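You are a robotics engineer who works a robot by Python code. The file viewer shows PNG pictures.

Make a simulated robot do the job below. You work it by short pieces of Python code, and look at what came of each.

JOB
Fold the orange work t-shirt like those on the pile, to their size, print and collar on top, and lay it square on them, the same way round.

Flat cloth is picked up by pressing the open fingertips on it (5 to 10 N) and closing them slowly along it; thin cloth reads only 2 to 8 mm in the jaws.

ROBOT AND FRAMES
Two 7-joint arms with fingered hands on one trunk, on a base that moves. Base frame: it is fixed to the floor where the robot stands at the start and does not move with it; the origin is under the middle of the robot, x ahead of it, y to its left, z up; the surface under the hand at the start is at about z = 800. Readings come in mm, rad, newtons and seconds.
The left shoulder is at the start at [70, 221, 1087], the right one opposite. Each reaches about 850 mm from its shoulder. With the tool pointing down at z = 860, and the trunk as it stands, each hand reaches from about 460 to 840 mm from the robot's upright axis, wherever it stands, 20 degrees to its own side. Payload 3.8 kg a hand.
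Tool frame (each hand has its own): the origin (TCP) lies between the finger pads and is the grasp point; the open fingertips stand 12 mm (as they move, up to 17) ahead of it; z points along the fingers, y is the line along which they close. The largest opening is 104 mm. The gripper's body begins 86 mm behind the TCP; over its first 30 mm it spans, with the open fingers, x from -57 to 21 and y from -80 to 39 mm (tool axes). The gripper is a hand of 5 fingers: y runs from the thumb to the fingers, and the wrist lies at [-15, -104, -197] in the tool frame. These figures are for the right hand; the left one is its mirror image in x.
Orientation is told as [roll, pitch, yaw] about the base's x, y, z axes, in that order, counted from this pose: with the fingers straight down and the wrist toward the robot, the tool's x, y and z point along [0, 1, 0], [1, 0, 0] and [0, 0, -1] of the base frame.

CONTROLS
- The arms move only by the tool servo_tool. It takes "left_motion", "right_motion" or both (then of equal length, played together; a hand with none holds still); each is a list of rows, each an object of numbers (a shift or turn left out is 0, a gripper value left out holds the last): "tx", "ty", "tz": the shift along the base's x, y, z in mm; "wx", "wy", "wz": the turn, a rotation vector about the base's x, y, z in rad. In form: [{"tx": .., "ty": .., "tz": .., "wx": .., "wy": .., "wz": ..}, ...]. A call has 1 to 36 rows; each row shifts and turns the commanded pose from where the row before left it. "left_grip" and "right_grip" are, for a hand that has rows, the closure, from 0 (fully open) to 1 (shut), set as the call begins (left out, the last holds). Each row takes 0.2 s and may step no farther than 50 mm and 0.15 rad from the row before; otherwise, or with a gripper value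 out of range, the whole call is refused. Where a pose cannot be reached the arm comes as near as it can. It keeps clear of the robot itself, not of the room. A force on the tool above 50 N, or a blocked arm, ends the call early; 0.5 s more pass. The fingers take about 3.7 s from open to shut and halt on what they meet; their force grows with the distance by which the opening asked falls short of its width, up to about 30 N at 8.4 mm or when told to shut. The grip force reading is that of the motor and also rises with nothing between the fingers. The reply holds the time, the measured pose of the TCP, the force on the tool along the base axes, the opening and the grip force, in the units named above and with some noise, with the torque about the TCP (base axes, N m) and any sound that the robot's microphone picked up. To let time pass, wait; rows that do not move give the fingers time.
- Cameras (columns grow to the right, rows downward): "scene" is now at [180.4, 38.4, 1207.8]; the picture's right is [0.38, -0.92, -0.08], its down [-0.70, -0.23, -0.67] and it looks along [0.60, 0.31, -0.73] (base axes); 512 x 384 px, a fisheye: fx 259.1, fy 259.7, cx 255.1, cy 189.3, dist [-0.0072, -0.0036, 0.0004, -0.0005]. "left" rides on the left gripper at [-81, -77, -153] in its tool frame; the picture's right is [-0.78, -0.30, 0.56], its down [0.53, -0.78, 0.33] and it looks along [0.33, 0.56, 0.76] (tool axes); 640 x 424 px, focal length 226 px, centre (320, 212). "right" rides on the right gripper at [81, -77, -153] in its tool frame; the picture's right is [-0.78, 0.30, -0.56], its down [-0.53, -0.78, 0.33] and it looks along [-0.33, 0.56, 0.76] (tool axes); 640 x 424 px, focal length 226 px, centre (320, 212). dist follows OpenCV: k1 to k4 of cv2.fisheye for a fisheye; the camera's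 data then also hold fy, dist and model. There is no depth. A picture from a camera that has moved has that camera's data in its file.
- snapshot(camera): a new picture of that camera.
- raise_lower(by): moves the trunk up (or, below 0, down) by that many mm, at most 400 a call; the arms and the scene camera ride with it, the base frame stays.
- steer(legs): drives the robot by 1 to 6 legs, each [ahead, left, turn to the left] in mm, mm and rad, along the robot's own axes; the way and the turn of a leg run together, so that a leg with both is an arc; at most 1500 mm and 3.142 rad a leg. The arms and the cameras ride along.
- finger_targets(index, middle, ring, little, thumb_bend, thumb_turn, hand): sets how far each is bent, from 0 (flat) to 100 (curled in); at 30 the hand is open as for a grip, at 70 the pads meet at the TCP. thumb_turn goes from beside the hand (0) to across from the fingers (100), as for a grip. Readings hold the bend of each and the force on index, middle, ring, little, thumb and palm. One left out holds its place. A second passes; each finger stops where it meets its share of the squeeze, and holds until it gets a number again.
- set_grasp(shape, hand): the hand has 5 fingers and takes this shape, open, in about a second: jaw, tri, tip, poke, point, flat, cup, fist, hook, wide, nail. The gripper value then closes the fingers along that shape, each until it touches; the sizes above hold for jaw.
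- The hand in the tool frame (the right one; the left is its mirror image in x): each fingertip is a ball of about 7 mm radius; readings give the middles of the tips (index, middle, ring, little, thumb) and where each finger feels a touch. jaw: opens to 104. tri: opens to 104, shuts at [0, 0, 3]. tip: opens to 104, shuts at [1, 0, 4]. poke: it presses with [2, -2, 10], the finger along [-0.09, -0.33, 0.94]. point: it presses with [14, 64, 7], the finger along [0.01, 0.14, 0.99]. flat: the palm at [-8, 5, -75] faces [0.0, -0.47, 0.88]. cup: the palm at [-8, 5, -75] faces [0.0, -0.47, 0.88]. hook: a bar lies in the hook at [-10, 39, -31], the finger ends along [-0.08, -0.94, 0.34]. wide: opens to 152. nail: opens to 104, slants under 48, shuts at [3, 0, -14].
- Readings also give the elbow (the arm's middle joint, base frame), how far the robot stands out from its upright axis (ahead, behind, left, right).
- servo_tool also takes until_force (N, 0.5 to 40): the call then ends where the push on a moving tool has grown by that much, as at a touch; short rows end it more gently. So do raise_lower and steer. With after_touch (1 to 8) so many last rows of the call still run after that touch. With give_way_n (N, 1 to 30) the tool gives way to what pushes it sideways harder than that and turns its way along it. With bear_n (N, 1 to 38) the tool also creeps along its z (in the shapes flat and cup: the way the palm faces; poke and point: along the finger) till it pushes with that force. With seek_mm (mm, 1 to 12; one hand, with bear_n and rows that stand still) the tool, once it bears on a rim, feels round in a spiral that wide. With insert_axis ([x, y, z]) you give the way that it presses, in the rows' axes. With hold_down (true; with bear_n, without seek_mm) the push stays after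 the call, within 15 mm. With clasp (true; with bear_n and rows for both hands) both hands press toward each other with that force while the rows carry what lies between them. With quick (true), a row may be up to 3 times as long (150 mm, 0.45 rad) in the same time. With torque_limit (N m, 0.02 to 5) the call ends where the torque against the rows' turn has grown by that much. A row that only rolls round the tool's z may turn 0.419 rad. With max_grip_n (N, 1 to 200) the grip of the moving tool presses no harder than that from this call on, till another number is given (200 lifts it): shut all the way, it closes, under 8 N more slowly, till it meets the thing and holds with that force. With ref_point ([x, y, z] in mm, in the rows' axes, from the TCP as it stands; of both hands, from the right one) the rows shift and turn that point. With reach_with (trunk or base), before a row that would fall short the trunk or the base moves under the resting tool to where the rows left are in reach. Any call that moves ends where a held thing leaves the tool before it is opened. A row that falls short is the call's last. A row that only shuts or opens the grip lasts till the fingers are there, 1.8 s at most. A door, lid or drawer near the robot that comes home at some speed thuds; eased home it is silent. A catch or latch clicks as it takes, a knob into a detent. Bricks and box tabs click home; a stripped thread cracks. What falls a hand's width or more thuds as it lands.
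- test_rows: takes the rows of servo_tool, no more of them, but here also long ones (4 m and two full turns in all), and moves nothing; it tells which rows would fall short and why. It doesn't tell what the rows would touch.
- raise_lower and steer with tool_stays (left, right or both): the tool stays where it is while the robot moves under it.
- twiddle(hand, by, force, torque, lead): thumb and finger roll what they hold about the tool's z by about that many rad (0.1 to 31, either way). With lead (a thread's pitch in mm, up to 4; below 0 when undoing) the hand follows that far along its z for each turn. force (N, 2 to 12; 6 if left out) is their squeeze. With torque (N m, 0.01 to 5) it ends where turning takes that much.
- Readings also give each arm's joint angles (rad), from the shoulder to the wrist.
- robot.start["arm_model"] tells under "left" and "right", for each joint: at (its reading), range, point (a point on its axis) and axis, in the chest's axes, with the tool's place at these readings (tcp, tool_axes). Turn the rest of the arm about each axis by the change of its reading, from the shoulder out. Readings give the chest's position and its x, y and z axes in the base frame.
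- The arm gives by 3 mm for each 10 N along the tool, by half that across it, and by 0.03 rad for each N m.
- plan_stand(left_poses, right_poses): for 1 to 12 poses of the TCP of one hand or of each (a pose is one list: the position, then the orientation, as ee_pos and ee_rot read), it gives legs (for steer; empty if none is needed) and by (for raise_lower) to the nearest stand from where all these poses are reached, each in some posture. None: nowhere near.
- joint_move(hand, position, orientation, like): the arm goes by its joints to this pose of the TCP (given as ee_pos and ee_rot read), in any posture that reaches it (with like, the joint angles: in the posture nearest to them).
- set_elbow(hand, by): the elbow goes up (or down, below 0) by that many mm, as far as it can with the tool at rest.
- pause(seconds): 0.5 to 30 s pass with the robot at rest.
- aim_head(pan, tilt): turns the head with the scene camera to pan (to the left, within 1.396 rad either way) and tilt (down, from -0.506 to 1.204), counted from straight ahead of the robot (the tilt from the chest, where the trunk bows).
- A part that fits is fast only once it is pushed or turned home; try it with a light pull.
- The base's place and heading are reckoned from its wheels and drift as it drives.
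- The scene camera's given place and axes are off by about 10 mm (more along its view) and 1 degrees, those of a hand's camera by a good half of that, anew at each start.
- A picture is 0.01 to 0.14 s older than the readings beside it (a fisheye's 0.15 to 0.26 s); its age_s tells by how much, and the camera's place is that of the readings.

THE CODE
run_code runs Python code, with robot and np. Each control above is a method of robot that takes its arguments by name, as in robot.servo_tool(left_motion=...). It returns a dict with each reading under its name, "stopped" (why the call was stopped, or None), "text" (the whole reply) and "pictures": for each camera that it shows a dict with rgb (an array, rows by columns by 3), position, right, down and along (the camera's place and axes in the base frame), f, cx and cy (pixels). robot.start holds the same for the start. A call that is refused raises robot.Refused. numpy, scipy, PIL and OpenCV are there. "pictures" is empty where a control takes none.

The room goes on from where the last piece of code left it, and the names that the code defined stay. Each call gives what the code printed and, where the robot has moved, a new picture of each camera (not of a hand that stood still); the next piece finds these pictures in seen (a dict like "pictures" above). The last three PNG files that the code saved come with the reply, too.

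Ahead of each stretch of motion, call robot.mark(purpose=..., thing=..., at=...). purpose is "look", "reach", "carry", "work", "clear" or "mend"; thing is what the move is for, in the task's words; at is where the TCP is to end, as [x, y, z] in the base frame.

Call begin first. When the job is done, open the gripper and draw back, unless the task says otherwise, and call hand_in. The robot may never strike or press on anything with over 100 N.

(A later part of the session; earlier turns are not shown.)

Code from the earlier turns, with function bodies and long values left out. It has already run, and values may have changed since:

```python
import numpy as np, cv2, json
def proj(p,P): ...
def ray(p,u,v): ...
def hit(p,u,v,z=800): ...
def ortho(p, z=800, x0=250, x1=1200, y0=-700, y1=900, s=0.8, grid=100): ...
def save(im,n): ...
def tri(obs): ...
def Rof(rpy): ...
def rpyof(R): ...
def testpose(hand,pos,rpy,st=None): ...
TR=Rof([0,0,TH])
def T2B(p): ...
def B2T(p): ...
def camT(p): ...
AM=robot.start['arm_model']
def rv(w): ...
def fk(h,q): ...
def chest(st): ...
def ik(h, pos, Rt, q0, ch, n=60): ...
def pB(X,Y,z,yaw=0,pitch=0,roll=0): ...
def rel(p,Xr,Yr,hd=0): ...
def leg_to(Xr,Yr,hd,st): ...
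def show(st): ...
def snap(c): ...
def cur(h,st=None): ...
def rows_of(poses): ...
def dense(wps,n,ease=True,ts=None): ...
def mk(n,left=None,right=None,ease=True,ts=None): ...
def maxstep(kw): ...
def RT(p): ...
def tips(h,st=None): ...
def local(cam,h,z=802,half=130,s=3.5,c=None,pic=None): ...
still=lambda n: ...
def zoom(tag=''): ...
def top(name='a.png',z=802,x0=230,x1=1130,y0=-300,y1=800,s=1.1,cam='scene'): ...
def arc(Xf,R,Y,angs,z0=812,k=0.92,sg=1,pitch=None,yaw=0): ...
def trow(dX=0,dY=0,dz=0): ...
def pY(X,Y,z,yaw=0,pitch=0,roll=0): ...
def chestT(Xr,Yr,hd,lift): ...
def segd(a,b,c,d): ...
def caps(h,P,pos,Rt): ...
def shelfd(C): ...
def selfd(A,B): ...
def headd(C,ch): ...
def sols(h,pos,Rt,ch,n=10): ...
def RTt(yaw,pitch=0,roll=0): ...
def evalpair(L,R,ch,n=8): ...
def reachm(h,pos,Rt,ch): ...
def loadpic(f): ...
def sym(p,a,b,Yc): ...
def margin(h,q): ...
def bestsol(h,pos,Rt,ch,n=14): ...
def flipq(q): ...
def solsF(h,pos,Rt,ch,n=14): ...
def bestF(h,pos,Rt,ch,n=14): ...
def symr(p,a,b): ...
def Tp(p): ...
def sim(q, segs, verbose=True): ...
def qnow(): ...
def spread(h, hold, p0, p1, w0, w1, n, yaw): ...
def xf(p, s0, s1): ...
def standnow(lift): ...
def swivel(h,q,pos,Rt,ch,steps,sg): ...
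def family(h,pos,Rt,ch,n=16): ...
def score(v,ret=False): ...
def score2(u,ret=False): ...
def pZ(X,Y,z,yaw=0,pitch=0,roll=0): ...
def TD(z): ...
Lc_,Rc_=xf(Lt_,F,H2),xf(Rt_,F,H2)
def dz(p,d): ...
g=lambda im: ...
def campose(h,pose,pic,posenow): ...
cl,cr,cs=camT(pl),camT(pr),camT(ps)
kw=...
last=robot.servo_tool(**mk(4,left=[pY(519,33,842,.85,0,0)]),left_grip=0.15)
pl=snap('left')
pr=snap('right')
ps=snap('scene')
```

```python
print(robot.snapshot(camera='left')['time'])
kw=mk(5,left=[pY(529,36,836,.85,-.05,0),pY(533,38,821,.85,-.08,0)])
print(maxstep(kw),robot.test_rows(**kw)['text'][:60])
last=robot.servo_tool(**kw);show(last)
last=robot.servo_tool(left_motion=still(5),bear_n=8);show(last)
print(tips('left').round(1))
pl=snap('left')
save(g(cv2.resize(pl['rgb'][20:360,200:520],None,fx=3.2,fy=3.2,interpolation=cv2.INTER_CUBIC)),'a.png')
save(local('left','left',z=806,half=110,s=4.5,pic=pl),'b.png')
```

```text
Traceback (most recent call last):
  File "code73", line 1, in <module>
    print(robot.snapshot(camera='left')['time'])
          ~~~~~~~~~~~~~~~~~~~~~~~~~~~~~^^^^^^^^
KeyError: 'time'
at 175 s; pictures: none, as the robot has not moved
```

```python
kw=mk(5,left=[pY(529,36,836,.85,-.05,0),pY(533,38,821,.85,-.08,0)])
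print(maxstep(kw),robot.test_rows(**kw)['text'][:60])
last=robot.servo_tool(**kw);show(last)
last=robot.servo_tool(left_motion=still(5),bear_n=8);show(last)
print(tips('left').round(1))
pl=snap('left')
save(g(cv2.resize(pl['rgb'][20:360,200:520],None,fx=3.2,fy=3.2,interpolation=cv2.INTER_CUBIC)),'a.png')
save(local('left','left',z=806,half=110,s=4.5,pic=pl),'b.png')
```

```text
{'left_motion': (np.float64(7.0), np.float64(0.021))} every row is in reach
left fingertips at the last pose, as n
t 176.6 stopped None
left T [533.3  38.5 821. ] rpyT [-0.002 -0.082  0.851] F [-0.1, -0.1, 0.3] w 88.8 gf 0.0 ff [0.0, 0.0, 0.1, 0.0, 0.0, 0.1] q [0.763, -0.058, -1.491, 1.492, -0.01, -1.787, 1.766] elb [ 251.  226. 1020.]
right T [717.6  37.9 828.6] rpyT [-0.003  0.     1.493] F [-0.2, -0.2, 1.5] w 0.0 gf 29.4 ff [0.1, 0.0, 0.0, 0.1, 0.0, 0.1] q [0.541, 0.52, -0.387, 1.339, 1.101, -1.208, -0.869] elb [ 460. -264. 1023.]
base [145.6 -26.7   0. ] 0.484 chest [ 130.  -36. 1241.] [ 0.762  0.645 -0.056] [-313.0, 144.0] [600.0, 390.0, 340.0, 430.0]
t 178.3 stopped None
left T [533.5  38.8 812.9] rpyT [-0.005 -0.075  0.849] F [-0.1, 0.1, 6.2] w 88.5 gf 0.0 ff [0.0, 0.0, 0.0, 0.1, 0.0, 0.0] q [0.752, -0.056, -1.491, 1.473, -0.016, -1.763, 1.77] elb [ 249.  225. 1018.]
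right T [717.3  37.9 828.7] rpyT [-0.003  0.     1.493] F [-0.1, -0.2, 1.6] w 0.0 gf 29.9 ff [0.1, 0.0, 0.0, 0.0, 0.0, 0.0] q [0.541, 0.52, -0.387, 1.339, 1.101, -1.208, -0.871] elb [ 460. -264. 1023.]
base [145.6 -26.7   0. ] 0.484 chest [ 129.  -37. 1241.] [ 0.762  0.645 -0.056] [-313.0, 144.0] [600.0, 390.0, 340.0, 430.0]
[[ 5.720e+02  7.240e+01  8.125e+02]
 [ 5.598e+02  8.400e+01  8.132e+02]
 [ 5.474e+02  9.540e+01  8.169e+02]
 [ 5.354e+02  1.056e+02  8.323e+02]
 [ 4.987e+02 -5.000e-01  8.059e+02]]
at 179 s; pictures: scene, left, a.png, b.png
```

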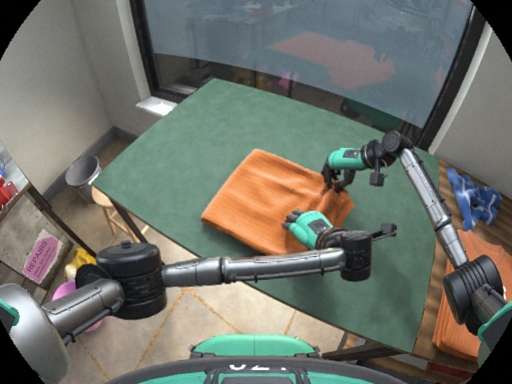

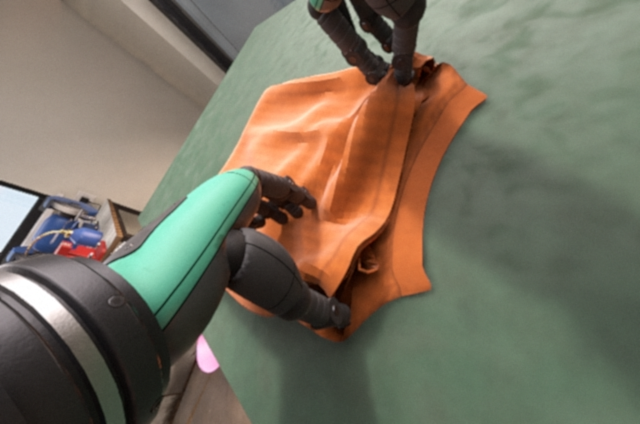

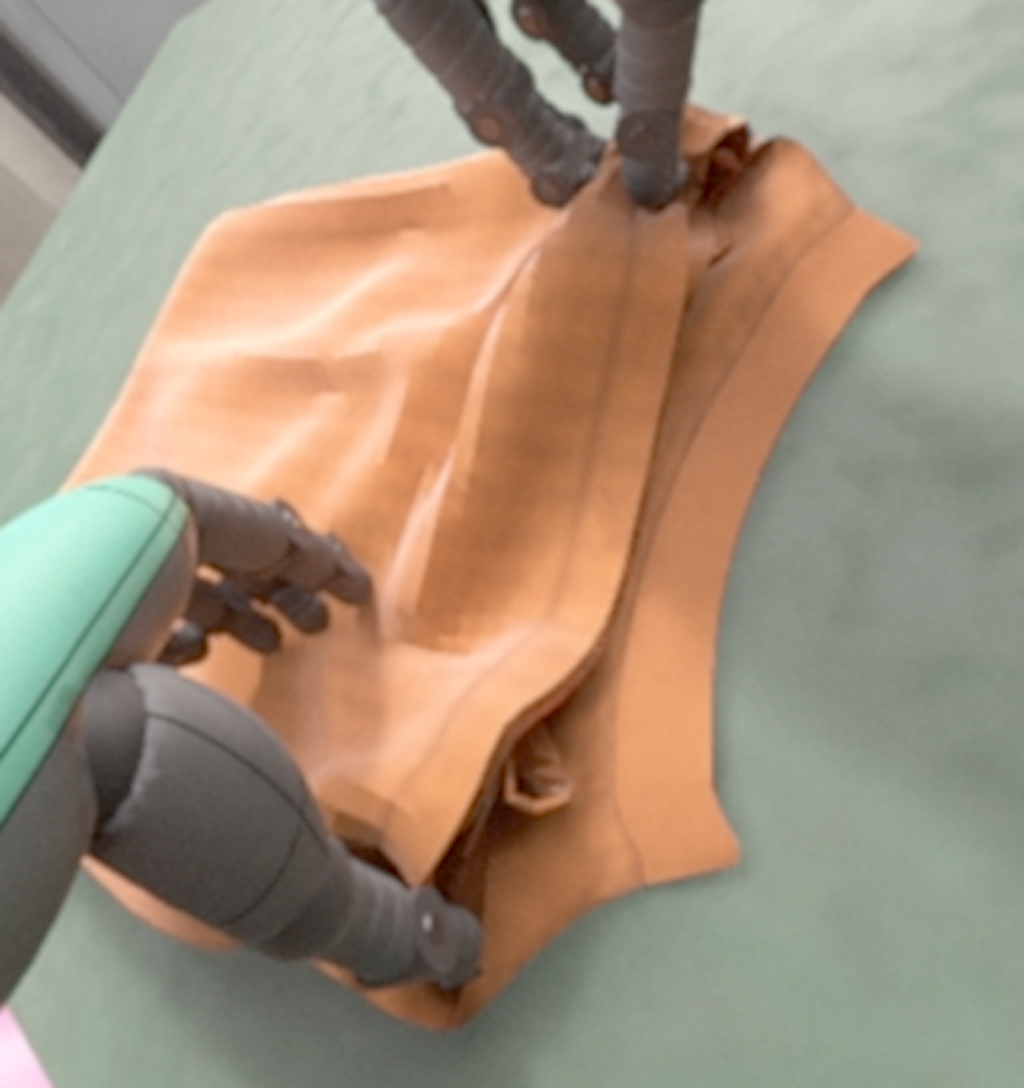

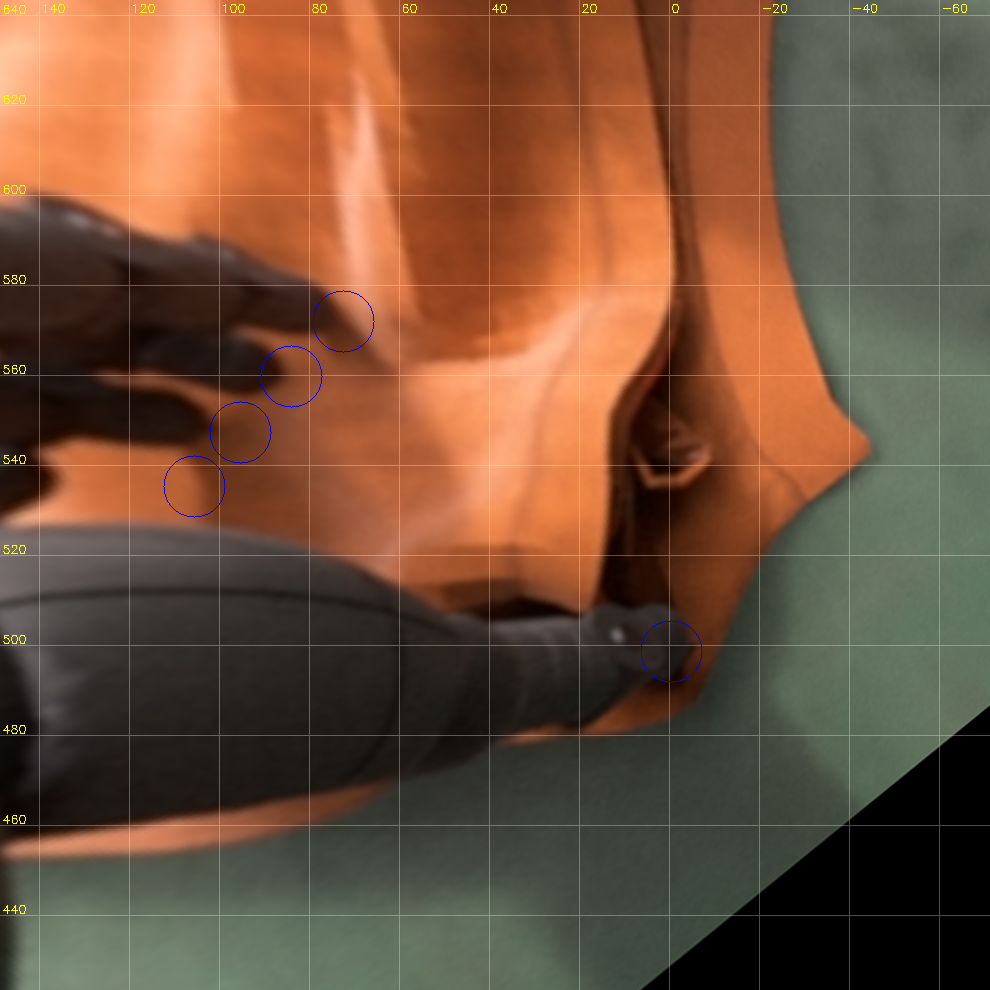

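```python
print(AM['left']['range'].round(2).tolist())
kw=mk(9,left=[pY(533.5,38.8,812.9,.85,-.13,0)],ease=False)
print(robot.test_rows(**kw)['text'][:60])
last=robot.servo_tool(**kw,left_grip=0.58,bear_n=8.5);show(last)
print(tips('left').round(1))
pl=snap('left')
save(g(cv2.resize(pl['rgb'][150:360,230:500],None,fx=4.5,fy=4.5,interpolation=cv2.INTER_CUBIC)),'a.png')
save(local('left','left',z=806,half=110,s=4.5,pic=pl),'b.png')
```

```text
[[-1.15, 2.97], [-0.4, 2.57], [-2.57, 2.57], [0.03, 2.51], [-2.86, 2.86], [-2.01, 2.01], [-3.0, 3.0]]
every row is in reach
left fingertips at the last pose, as n
t 181.6 stopped None
left T [535.7  40.  811.4] rpyT [ 0.005 -0.142  0.851] F [1.3, 2.6, 10.0] w 19.5 gf 0.9 ff [0.1, 0.1, 0.0, 0.0, 0.0, 0.0] q [0.754, -0.079, -1.527, 1.44, -0.068, -1.777, 1.789] elb [ 250.  219. 1019.]
right T [717.2  38.1 828.7] rpyT [-0.003  0.     1.493] F [-0.3, -0.3, 1.6] w 0.0 gf 30.5 ff [0.1, 0.0, 0.1, 0.0, 0.0, 0.0] q [0.541, 0.52, -0.387, 1.339, 1.101, -1.208, -0.871] elb [ 460. -264. 1023.]
base [145.6 -26.7   0. ] 0.484 chest [ 129.  -36. 1241.] [ 0.762  0.645 -0.056] [-313.0, 144.0] [600.0, 390.0, 340.0, 430.0]
[[549.2  47.3 810.3]
 [537.8  59.  809.3]
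 [522.3  67.  812. ]
 [509.9  74.6 824.6]
 [527.7  28.4 807.4]]
at 182 s; pictures: scene, left, a.png, b.png
```

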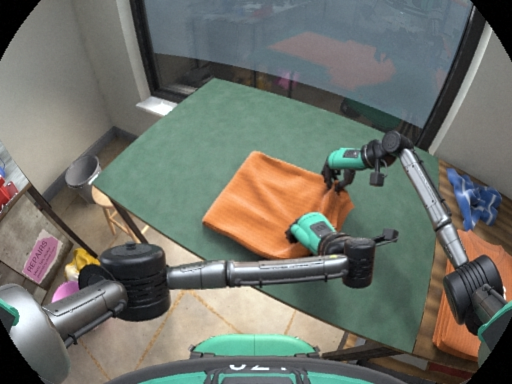

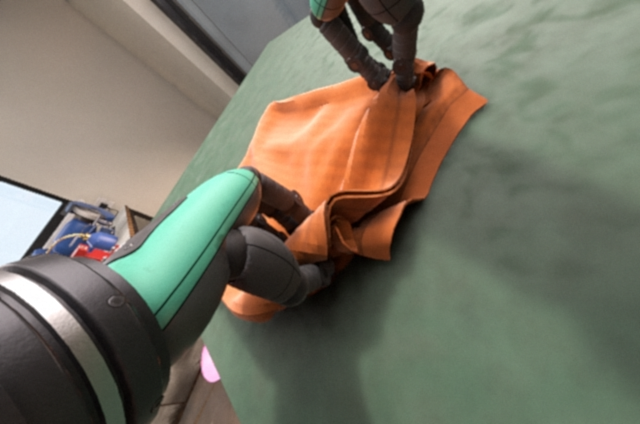

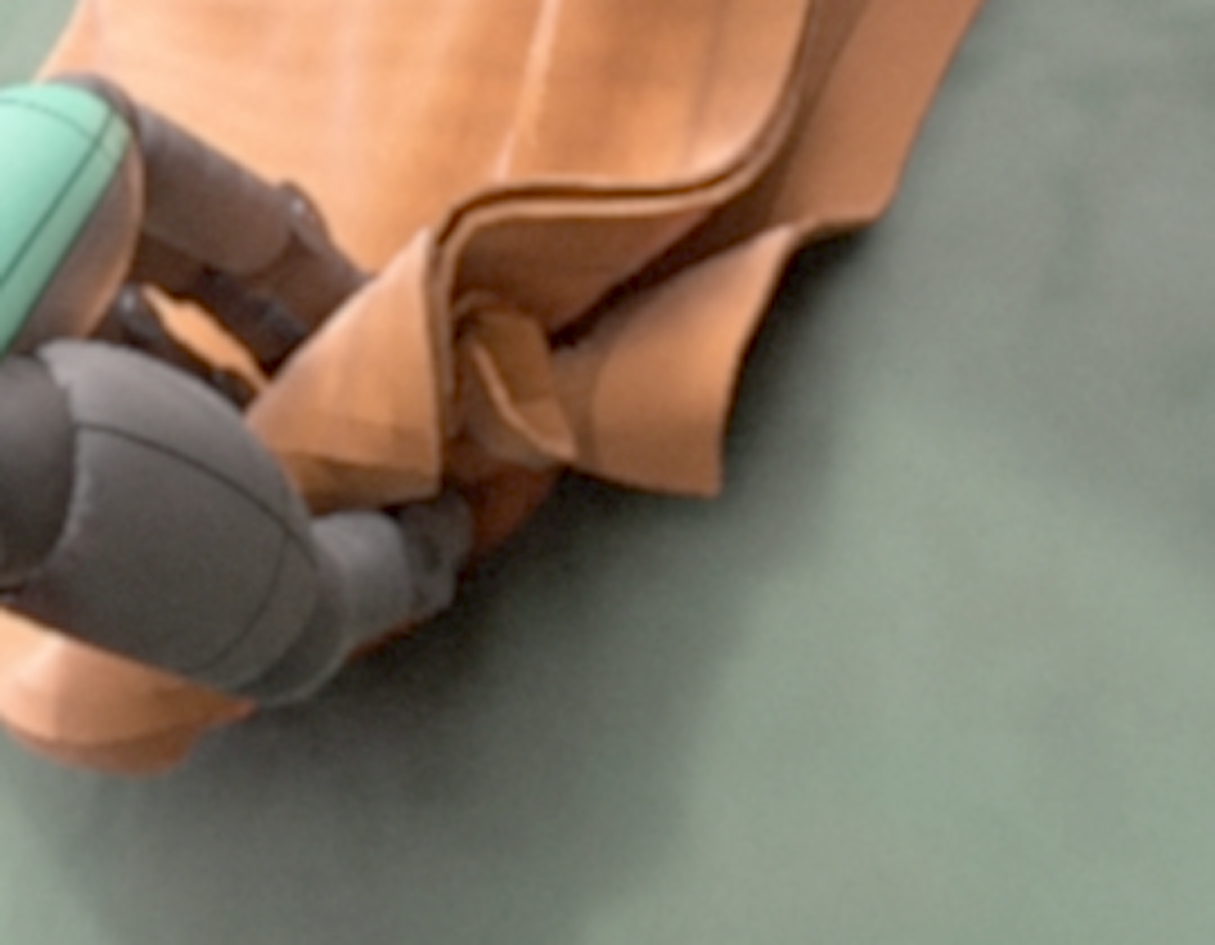

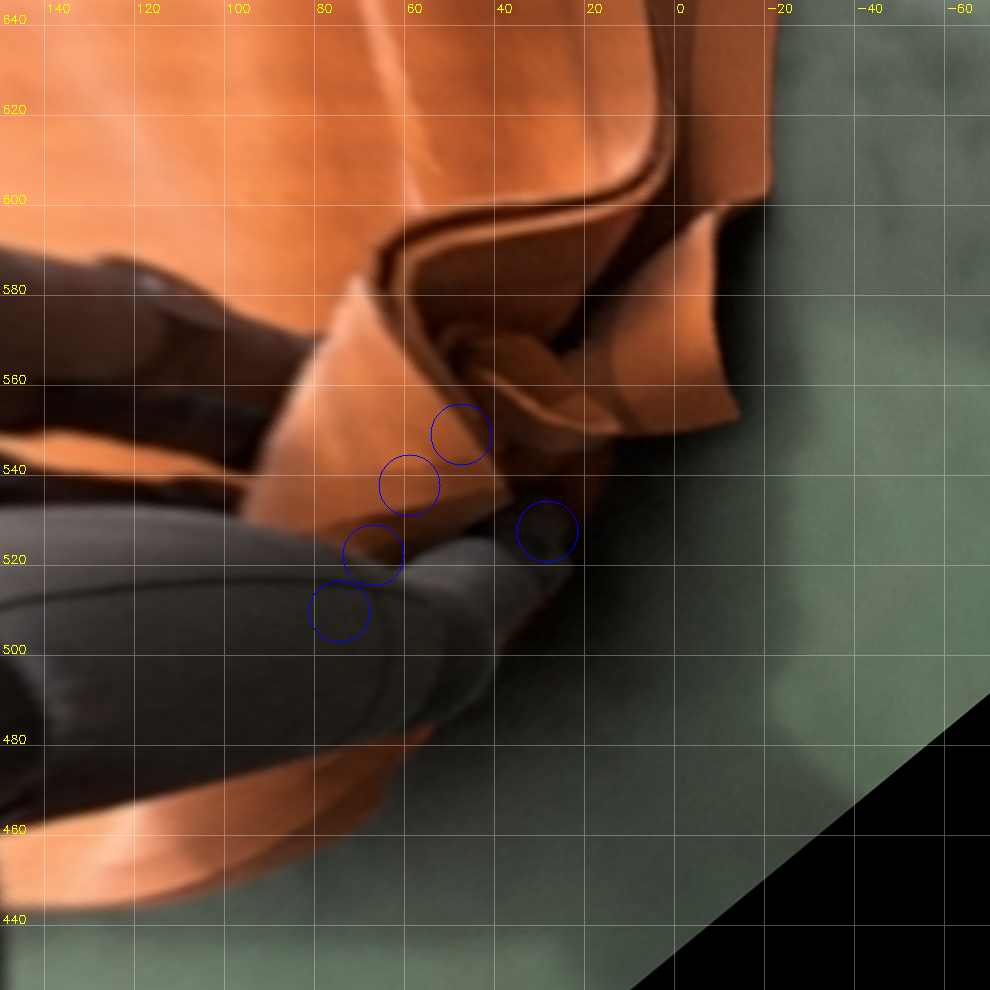

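```python
last=robot.servo_tool(left_motion=still(6),left_grip=1.0,bear_n=8);show(last)
robot.mark(purpose='carry',thing='folded orange t-shirt',at=[float(v) for v in T2B([712,-475,890])])
kw=mk(9,left=[pY(533,44,850,.82,-.1,-.06),pY(532,52,895,.78,-.05,-.18)],right=[pY(717,44,860,1.46,0,-.02),pY(717,52,901,1.4,0,-.05)])
print(maxstep(kw),robot.test_rows(**kw)['text'][:60])
last=robot.servo_tool(**kw);show(last)
pl=snap('left');pr=snap('right');ps=snap('scene')
save(g(cv2.resize(pl['rgb'][20:360,200:520],None,fx=3.2,fy=3.2,interpolation=cv2.INTER_CUBIC)),'a.png')
save(g(cv2.resize(pr['rgb'][100:400,0:400],None,fx=3.2,fy=3.2,interpolation=cv2.INTER_CUBIC)),'b.png')
```

```text
t 186.2 stopped None
left T [535.6  40.1 812. ] rpyT [ 0.005 -0.145  0.851] F [2.0, 2.0, 10.3] w 3.3 gf 29.9 ff [0.0, 0.0, 0.0, 0.0, 0.0, 0.0] q [0.754, -0.077, -1.529, 1.443, -0.072, -1.778, 1.789] elb [ 250.  219. 1019.]
right T [717.1  38.1 828.9] rpyT [-0.003  0.     1.493] F [-0.7, -0.4, 1.6] w 0.0 gf 30.2 ff [0.1, 0.0, 0.0, 0.0, 0.0, 0.1] q [0.541, 0.52, -0.387, 1.339, 1.103, -1.208, -0.871] elb [ 460. -264. 1023.]
base [145.6 -26.7   0. ] 0.484 chest [ 129.  -36. 1241.] [ 0.762  0.645 -0.056] [-313.0, 144.0] [600.0, 390.0, 340.0, 430.0]
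{'left_motion': (np.float64(11.6), np.float64(0.037)), 'right_motion': (np.float64(10.4), np.float64(0.018))} every row is in reach
left fingertips at the last pose, as n
t 188.9 stopped None
left T [530.7  52.3 889.8] rpyT [-0.18  -0.044  0.776] F [0.4, 0.1, -0.4] w 0.0 gf 29.7 ff [0.0, 0.0, 0.0, 0.0, 0.0, 0.1] q [0.784, 0.129, -1.386, 1.836, 0.037, -1.756, 1.721] elb [ 234.  279. 1025.]
right T [717.5  52.1 899.8] rpyT [-0.047 -0.     1.404] F [-1.0, -0.1, -0.6] w 0.0 gf 30.3 ff [0.0, 0.0, 0.0, 0.0, 0.0, 0.0] q [0.572, 0.555, -0.38, 1.539, 1.012, -1.281, -0.623] elb [ 468. -271. 1033.]
base [145.6 -26.7   0. ] 0.484 chest [ 130.  -36. 1242.] [ 0.762  0.645 -0.056] [-313.0, 144.0] [610.0, 390.0, 340.0, 440.0]
at 189 s; pictures: scene, right, left, a.png, b.png
```

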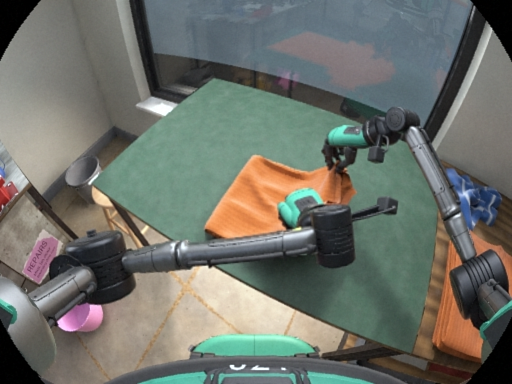

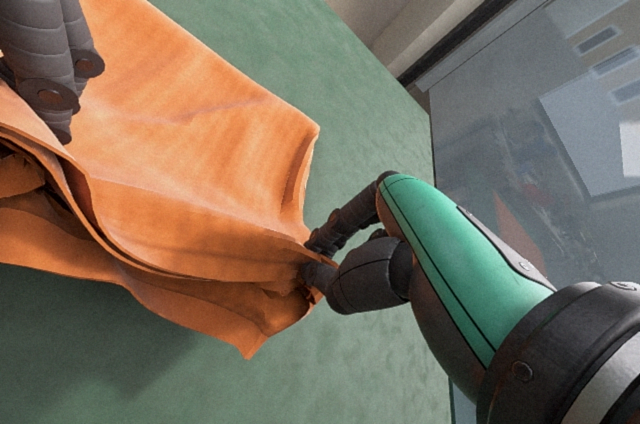

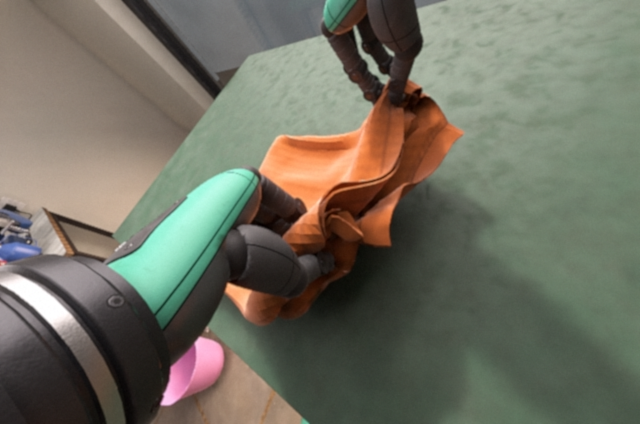

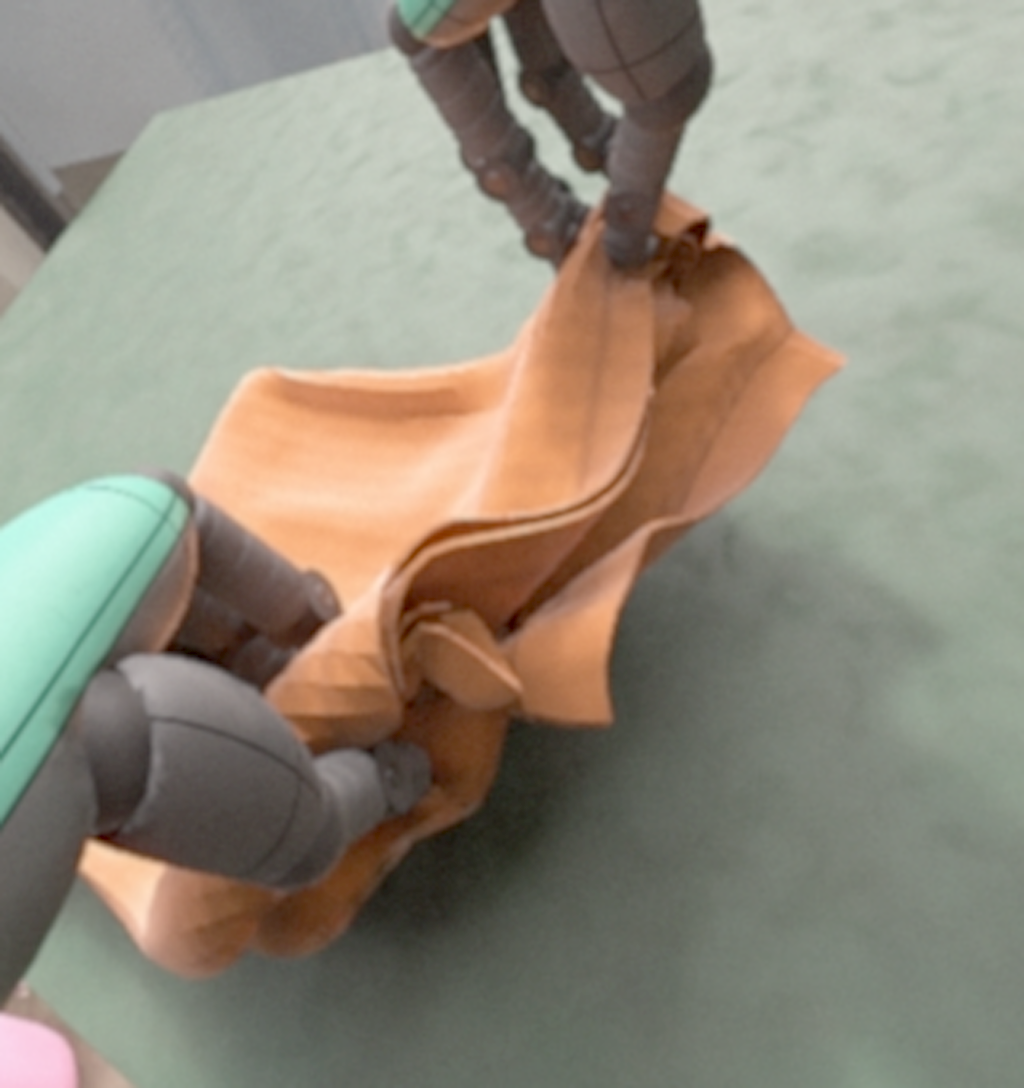

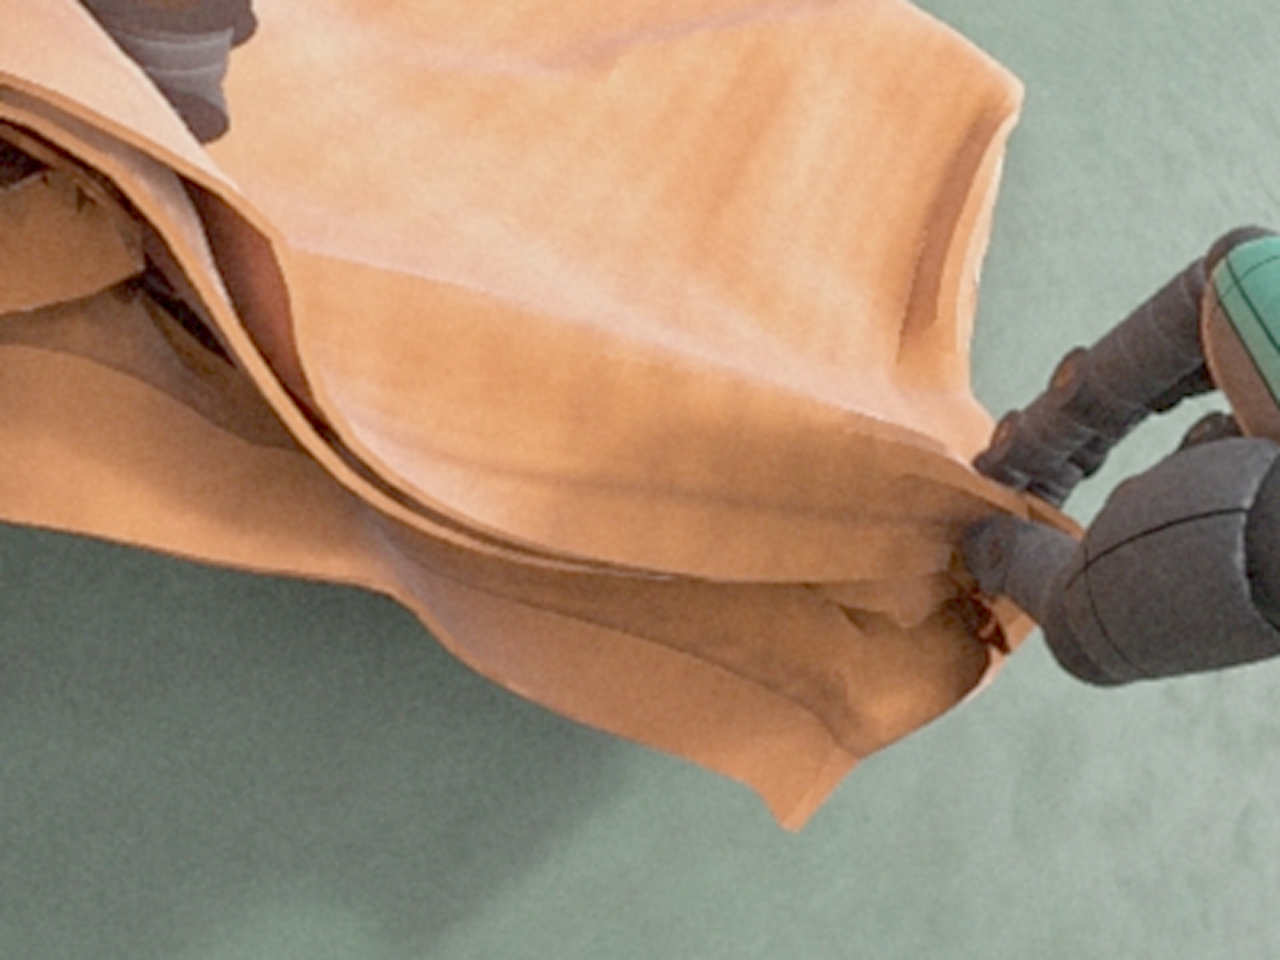

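```python
H2=standnow(140);H3=standnow(215);print(H2)
La=pY(530,62,1030,.7,0,-.45);Ra=pY(712,62,1035,1.2,0,-.1)
print([np.round(np.r_[B2T(p[:3]),rpyof(TR.T@Rof(p[3:]))],2) for p in (Lc_,Rc_)])
Lm=pY(552,15,1108,.5,0,-.6);Rm=pY(722,-48,1110,.55,0,-.25)
Lb=list(Lc_);Lb[2]=1110;Rb=list(Rc_);Rb[2]=1110
segs=[(H2,H2,dense([cur('left'),La],10),dense([cur('right'),Ra],10)),
 (H2,H3,dense([La,dz(La,75)],5),dense([Ra,dz(Ra,75)],5)),
 (H3,H3,dense([dz(La,75),Lm,Lb],14),dense([dz(Ra,75),Rm,Rb],14))]
q1=sim(qnow(),segs)
print([round(np.linalg.norm(a[:3]-b[:3])) for a,b in zip(segs[2][2],segs[2][3])])
kw=mk(12,left=[La],right=[Ra]);print(maxstep(kw),robot.test_rows(**kw)['text'][:200])
```

```text
(np.float64(145.64659390916637), np.float64(-26.740973853963744), np.float64(0.4843245020046974), 140)
[array([ 5.9011e+02, -4.4440e+01,  1.1650e+03, -7.0000e-01, -5.0000e-02,
        2.4000e-01]), array([ 7.2616e+02, -1.6533e+02,  1.1650e+03, -3.7000e-01, -5.0000e-02,
       -6.0000e-02])]
{'mg': 0.22, 'err': 0.39, 'shelf': 170.15, 'self': 56.39, 'head': 117.5, 'elz': 1030.99} 
   L [ 0.84  0.23 -1.12  2.18  0.23 -1.78  1.66] [ 236.  317. 1042.]  R [ 0.74  0.57 -0.36  1.79  0.89 -1.53 -0.22] [ 500. -258. 1062.]
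{'mg': 0.22, 'err': 0.27, 'shelf': 162.44, 'self': 64.0, 'head': 117.5, 'elz': 1061.61} 
   L [ 0.79  0.25 -1.11  2.11  0.27 -1.72  1.65] [ 218.  313. 1130.]  R [ 0.72  0.54 -0.4   1.68  0.88 -1.49 -0.26] [ 487. -257. 1148.]
{'mg': 0.09, 'err': 0.37, 'shelf': 127.03, 'self': 36.52, 'head': 148.71, 'elz': 1141.43} 
   L [ 0.8   0.14 -1.12  1.84  0.48 -1.12  1.36] [ 236.  287. 1129.]  R [ 0.46  0.82 -0.3   2.    0.2  -1.91  0.65] [ 453. -348. 1148.]
[182, 182, 182, 182, 181, 181, 181, 181, 181, 181, 181, 181, 182, 182, 182]
{'left_motion': (np.float64(14.3), np.float64(0.029)), 'right_motion': (np.float64(13.8), np.float64(0.021))} every row is in reach
left fingertips at the last pose, as now bent (base frame): [[515.0, 175.0, 1028.0], [500.0, 185.0, 1019.0], [487.0, 191.0, 1019.0], [470.0, 201.0, 1022.0], [500.0, 163.0, 1028.0
at 189 s; pictures: scene
```

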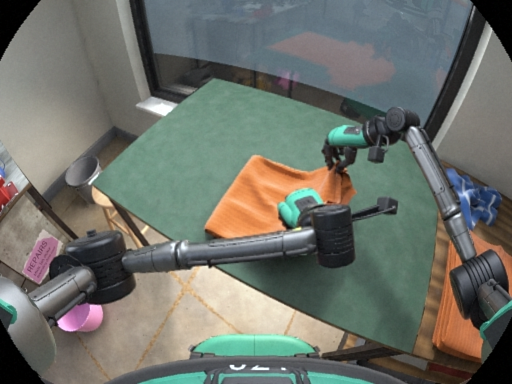

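```python
last=robot.servo_tool(**kw);show(last)
if last['stopped'] is None:
    last=robot.raise_lower(by=75);show(last)
ps=snap('scene');save(cv2.resize(ps['rgb'],None,fx=2,fy=2,interpolation=cv2.INTER_CUBIC),'s.png')
```

```text
t 192.0 stopped None
left T [ 529.1   61.3 1029.5] rpyT [-0.445  0.006  0.701] F [-0.2, -0.2, -0.9] w 0.0 gf 30.0 ff [0.0, 0.0, 0.1, 0.0, 0.0, 0.1] q [0.848, 0.23, -1.117, 2.166, 0.241, -1.78, 1.662] elb [ 233.  314. 1044.]
right T [ 712.3   62.  1035.4] rpyT [-0.103  0.002  1.199] F [-0.8, -0.1, -0.4] w 0.0 gf 30.3 ff [0.0, 0.0, 0.0, 0.0, 0.0, 0.0] q [0.752, 0.569, -0.37, 1.77, 0.885, -1.524, -0.22] elb [ 499. -258. 1064.]
base [145.6 -26.7   0. ] 0.484 chest [ 130.  -36. 1241.] [ 0.762  0.645 -0.056] [-313.0, 144.0] [600.0, 390.0, 340.0, 440.0]
t 193.7 stopped None
left T [ 529.9   61.3 1103.4] rpyT [-0.447  0.003  0.699] F [-0.3, -0.3, -0.8] w 0.0 gf 29.6 ff [0.1, 0.0, 0.0, 0.1, 0.0, 0.1] q [0.443, -0.003, -0.869, 2.129, -0.096, -1.768, 1.248] elb [ 185.  217. 1061.]
right T [ 712.1   61.  1108.2] rpyT [-0.101  0.002  1.199] F [-0.5, -0.2, -0.5] w 0.0 gf 30.1 ff [0.0, 0.1, 0.1, 0.0, 0.0, 0.1] q [0.752, 0.595, -0.433, 1.712, 0.916, -1.468, -0.22] elb [ 494. -266. 1152.]
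base [145.5 -26.7   0. ] 0.484 chest [ 119.  -42. 1319.] [ 0.764  0.646 -0.014] [-388.0, 69.0] [600.0, 390.0, 340.0, 450.0]
at 194 s; pictures: scene, right, left, s.png
```

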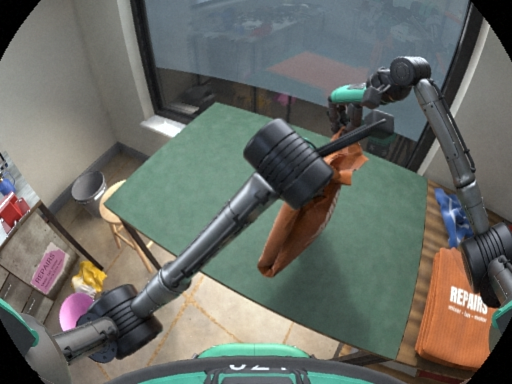

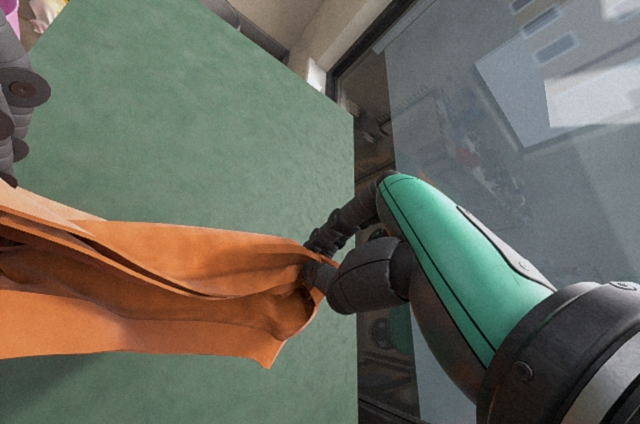

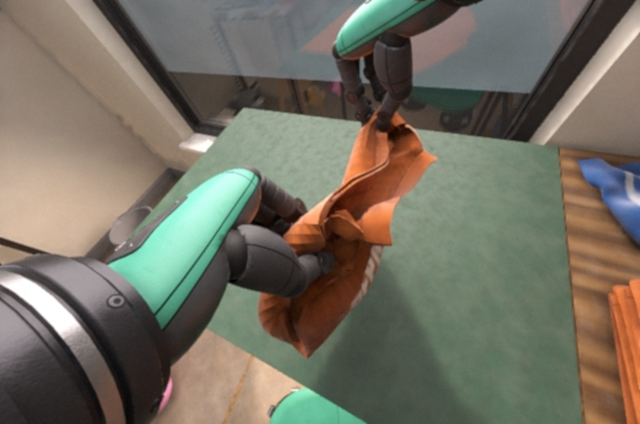

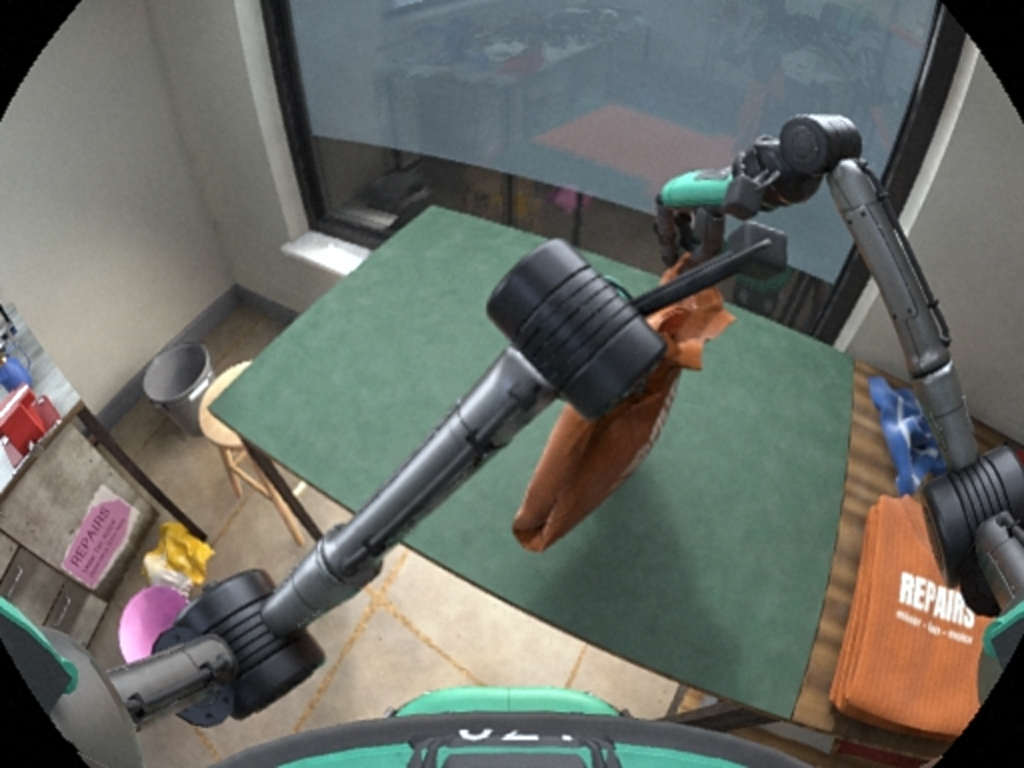

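```python
H3=standnow(215)
segs=[(H3,H3,dense([cur('left'),Lm,Lb],14),dense([cur('right'),Rm,Rb],14))]
q1=sim(qnow(),segs)
kw=mk(16,left=[Lm,Lb],right=[Rm,Rb]);print(maxstep(kw),robot.test_rows(**kw)['text'][:100])
# swivel study of right arm at the end pose
ch=chestT(*H3)
for z in (1110,1140,1165):
    p=list(Rb);p[2]=z;pos,Rt=Tp(p);q0,_,_,_=ik('right',pos,Rt,q1['right'],ch)
    print('z',z)
    pl_=list(Lb);pl_[2]=z;posl,Rl=Tp(pl_);ql,_,_,Pl=ik('left',posl,Rl,q1['left'],ch);CL=caps('left',Pl,posl,Rl)
    for q,P,nv,ep in swivel('right',q0,pos,Rt,ch,14,1):
        C=caps('right',P,pos,Rt);print('  ',q.round(2),P[3].round(),round(ep,1),round(margin('right',q),2),round(shelfd(C)),round(selfd(C,CL)))
cs=camT(ps);cl=camT(seen['left'])
print(tri([(cs,268,276),(cl,307,357)]))
```

```text
{'mg': 0.11, 'err': 0.42, 'shelf': 123.97, 'self': 36.52, 'head': 149.58, 'elz': 1151.68} 
   L [ 0.47 -0.09 -0.84  1.84  0.29 -1.26  1.  ] [ 203.  199. 1073.]  R [ 0.48  0.87 -0.35  2.    0.26 -1.9   0.7 ] [ 457. -358. 1161.]
{'left_motion': (np.float64(9.9), np.float64(0.043)), 'right_motion': (np.float64(17.4), np.float64(0.102))} every row is in reach
left fingertips at the last pose, as now bent (base frame): [[597.0, 79.0, 111
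z 1110
   [ 0.45  0.8  -0.28  2.    0.18 -1.92  0.63] [ 452. -345. 1145.] 0.0 0.09 128 37
   [ 0.42  0.72 -0.22  2.    0.1  -1.93  0.56] [ 446. -331. 1129.] 0.0 0.08 133 37
   [ 0.4   0.64 -0.17  2.    0.02 -1.93  0.48] [ 440. -315. 1115.] 0.0 0.08 139 37
   [ 0.39  0.56 -0.11  2.   -0.07 -1.93  0.4 ] [ 434. -298. 1102.] 0.0 0.08 145 37
   [ 0.38  0.48 -0.07  2.   -0.15 -1.92  0.32] [ 427. -279. 1091.] 0.0 0.09 152 37
   [ 0.38  0.4  -0.02  2.   -0.23 -1.91  0.24] [ 420. -259. 1082.] 0.0 0.1 159 37
   [ 0.38  0.31  0.03  2.   -0.32 -1.89  0.17] [ 412. -239. 1074.] 0.0 0.12 164 37
   [ 0.38  0.23  0.07  2.   -0.4  -1.86  0.09] [ 405. -217. 1069.] 0.0 0.15 166 37
   [ 0.39  0.14  0.12  2.   -0.48 -1.82  0.02] [ 397. -194. 1066.] 0.0 0.18 166 37
   [ 0.4   0.05  0.16  2.   -0.55 -1.79 -0.06] [ 390. -171. 1065.] 0.0 0.22 166 37
   [ 0.42 -0.03  0.21  2.   -0.63 -1.74 -0.12] [ 382. -148. 1067.] 0.0 0.27 166 37
   [ 0.44 -0.12  0.26  2.   -0.7  -1.69 -0.19] [ 375. -124. 1071.] 0.0 0.28 166 37
   [ 0.46 -0.21  0.31  2.   -0.77 -1.64 -0.25] [ 368. -101. 1078.] 0.0 0.19 166 33
   [ 0.5  -0.3   0.37  2.   -0.83 -1.58 -0.31] [ 361.  -79. 1087.] 0.0 0.11 166 26
z 1140
   [ 0.53  0.8  -0.28  2.    0.21 -1.98  0.6 ] [ 463. -340. 1155.] 0.1 0.03 133 37
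   [ 0.53  0.8  -0.28  2.    0.2  -1.98  0.6 ] [ 463. -340. 1155.] 0.1 0.03 133 37
   [ 0.53  0.8  -0.28  2.    0.2  -1.98  0.6 ] [ 463. -340. 1155.] 0.1 0.03 133 37
   [ 0.53  0.8  -0.28  2.    0.2  -1.98  0.6 ] [ 463. -340. 1155.] 0.1 0.03 133 37
   [ 0.53  0.8  -0.28  2.    0.2  -1.98  0.6 ] [ 463. -340. 1155.] 0.1 0.03 133 37
   [ 0.53  0.8  -0.28  2.    0.2  -1.98  0.6 ] [ 463. -340. 1155.] 0.1 0.03 133 37
   [ 0.53  0.8  -0.28  2.    0.2  -1.98  0.6 ] [ 463. -340. 1155.] 0.1 0.03 133 37
   [ 0.53  0.8  -0.28  2.    0.2  -1.98  0.6 ] [ 463. -340. 1155.] 0.1 0.03 133 37
   [ 0.53  0.8  -0.28  2.    0.2  -1.98  0.6 ] [ 463. -340. 1155.] 0.1 0.03 133 37
   [ 0.53  0.8  -0.28  2.    0.2  -1.98  0.6 ] [ 463. -340. 1155.] 0.1 0.03 133 37
   [ 0.53  0.8  -0.28  2.    0.2  -1.98  0.6 ] [ 463. -340. 1155.] 0.1 0.03 133 37
   [ 0.53  0.8  -0.28  2.    0.2  -1.98  0.6 ] [ 463. -340. 1155.] 0.1 0.03 133 37
   [ 0.53  0.8  -0.28  2.    0.2  -1.98  0.6 ] [ 463. -340. 1155.] 0.1 0.03 133 37
   [ 0.53  0.8  -0.28  2.    0.2  -1.98  0.6 ] [ 463. -340. 1155.] 0.1 0.03 133 37
z 1165
   [ 0.8   1.05 -0.6   2.    0.52 -1.93  0.82] [ 482. -377. 1228.] 0.0 0.07 123 37
   [ 0.73  1.   -0.51  2.    0.46 -1.96  0.77] [ 481. -369. 1212.] 0.0 0.05 126 37
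   [ 0.7   0.96 -0.46  2.    0.41 -1.98  0.73] [ 480. -363. 1202.] 0.0 0.03 128 37
   [ 0.7   0.96 -0.46  2.    0.41 -1.98  0.73] [ 480. -363. 1202.] 0.0 0.03 128 37
   [ 0.7   0.96 -0.46  2.    0.41 -1.98  0.73] [ 480. -363. 1202.] 0.0 0.03 128 37
   [ 0.7   0.96 -0.46  2.    0.41 -1.98  0.73] [ 480. -363. 1202.] 0.0 0.03 128 37
   [ 0.7   0.96 -0.46  2.    0.41 -1.98  0.73] [ 480. -363. 1202.] 0.0 0.03 128 37
   [ 0.7   0.96 -0.46  2.    0.41 -1.98  0.73] [ 480. -363. 1202.] 0.0 0.03 128 37
   [ 0.7   0.96 -0.46  2.    0.41 -1.98  0.73] [ 480. -363. 1202.] 0.0 0.03 128 37
   [ 0.7   0.96 -0.46  2.    0.41 -1.98  0.73] [ 480. -363. 1202.] 0.0 0.03 128 37
   [ 0.7   0.96 -0.46  2.    0.41 -1.98  0.73] [ 480. -363. 1202.] 0.0 0.03 128 37
   [ 0.7   0.96 -0.46  2.    0.41 -1.98  0.73] [ 480. -363. 1202.] 0.0 0.03 128 37
   [ 0.7   0.96 -0.46  2.    0.41 -1.98  0.73] [ 480. -363. 1202.] 0.0 0.03 128 37
   [ 0.7   0.96 -0.46  2.    0.41 -1.98  0.73] [ 480. -363. 1202.] 0.0 0.03 128 37
(array([439.2,  92. , 857.6]), [array([0.4, 0.3]), array([-0.6, -0.4])])
at 195 s; pictures: scene
```

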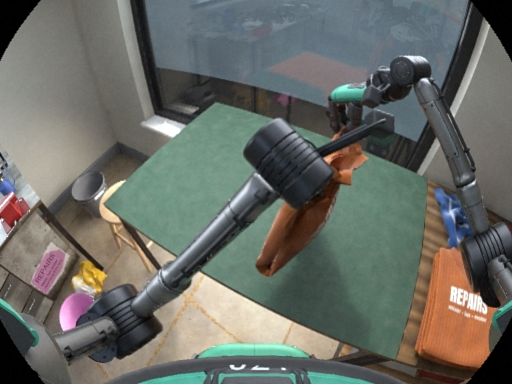

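```python
last=robot.servo_tool(**kw);show(last)
if last['stopped'] is None:
    e=B2T(last['right_elbow'])[2]
    last=robot.set_elbow(hand='right',by=float(1064-e));show(last);print(last['text'][:300])
ps=snap('scene');save(cv2.resize(ps['rgb'],None,fx=2,fy=2,interpolation=cv2.INTER_CUBIC),'s.png')
```

```text
t 199.1 stopped None
left T [ 589.7  -45.2 1112. ] rpyT [-0.7   -0.05   0.242] F [0.0, -1.1, -0.9] w 0.0 gf 29.4 ff [0.1, 0.1, 0.1, 0.0, 0.0, 0.1] q [0.661, 0.04, -0.976, 1.866, 0.382, -1.213, 1.196] elb [ 224.  250. 1094.]
right T [ 726.6 -164.6 1111.9] rpyT [-0.374 -0.049 -0.052] F [-1.3, -0.2, -0.2] w 0.0 gf 30.1 ff [0.1, 0.0, 0.0, 0.0, 0.1, 0.0] q [0.497, 0.873, -0.323, 2.033, 0.253, -1.922, 0.695] elb [ 462. -357. 1158.]
base [145.6 -26.7   0. ] 0.484 chest [ 119.  -42. 1318.] [ 0.764  0.646 -0.014] [-388.0, 69.0] [510.0, 390.0, 340.0, 520.0]
t 201.1 stopped None
left T [ 589.6  -45.3 1111.6] rpyT [-0.704 -0.05   0.242] F [-0.1, -1.4, -1.1] w 0.0 gf 29.8 ff [0.0, 0.0, 0.0, 0.1, 0.0, 0.0] q [0.658, 0.042, -0.976, 1.866, 0.382, -1.21, 1.197] elb [ 223.  249. 1094.]
right T [ 726.7 -165.1 1112.2] rpyT [-0.374 -0.054 -0.053] F [-1.4, -0.7, -0.4] w 0.0 gf 29.7 ff [0.0, 0.1, 0.1, 0.0, 0.0, 0.0] q [0.401, 0.253, 0.063, 2.037, -0.379, -1.881, 0.101] elb [ 411. -222. 1068.]
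base [145.6 -26.7   0. ] 0.484 chest [ 119.  -42. 1318.] [ 0.764  0.646 -0.014] [-388.0, 69.0] [510.0, 390.0, 340.0, 430.0]
time: 201.1
left_ee_pos: [585.7, 81.3, 1111.6]
left_ee_rot: [-0.704, -0.05, 0.457]
left_ft_force: [-0.1, -1.4, -1.1]
left_torque: [0.06, -0.05, 0.17]
left_grip_width: 0.0
left_finger_force: 29.8
left_shape: jaw
left_bend: [66.0, 69.0, 71.0, 72.0, 67.0, 100.0]
left_finger forces: [0.0, 0.0, 0.0, 0.1,
at 201 s; pictures: scene, right, left, s.png
```

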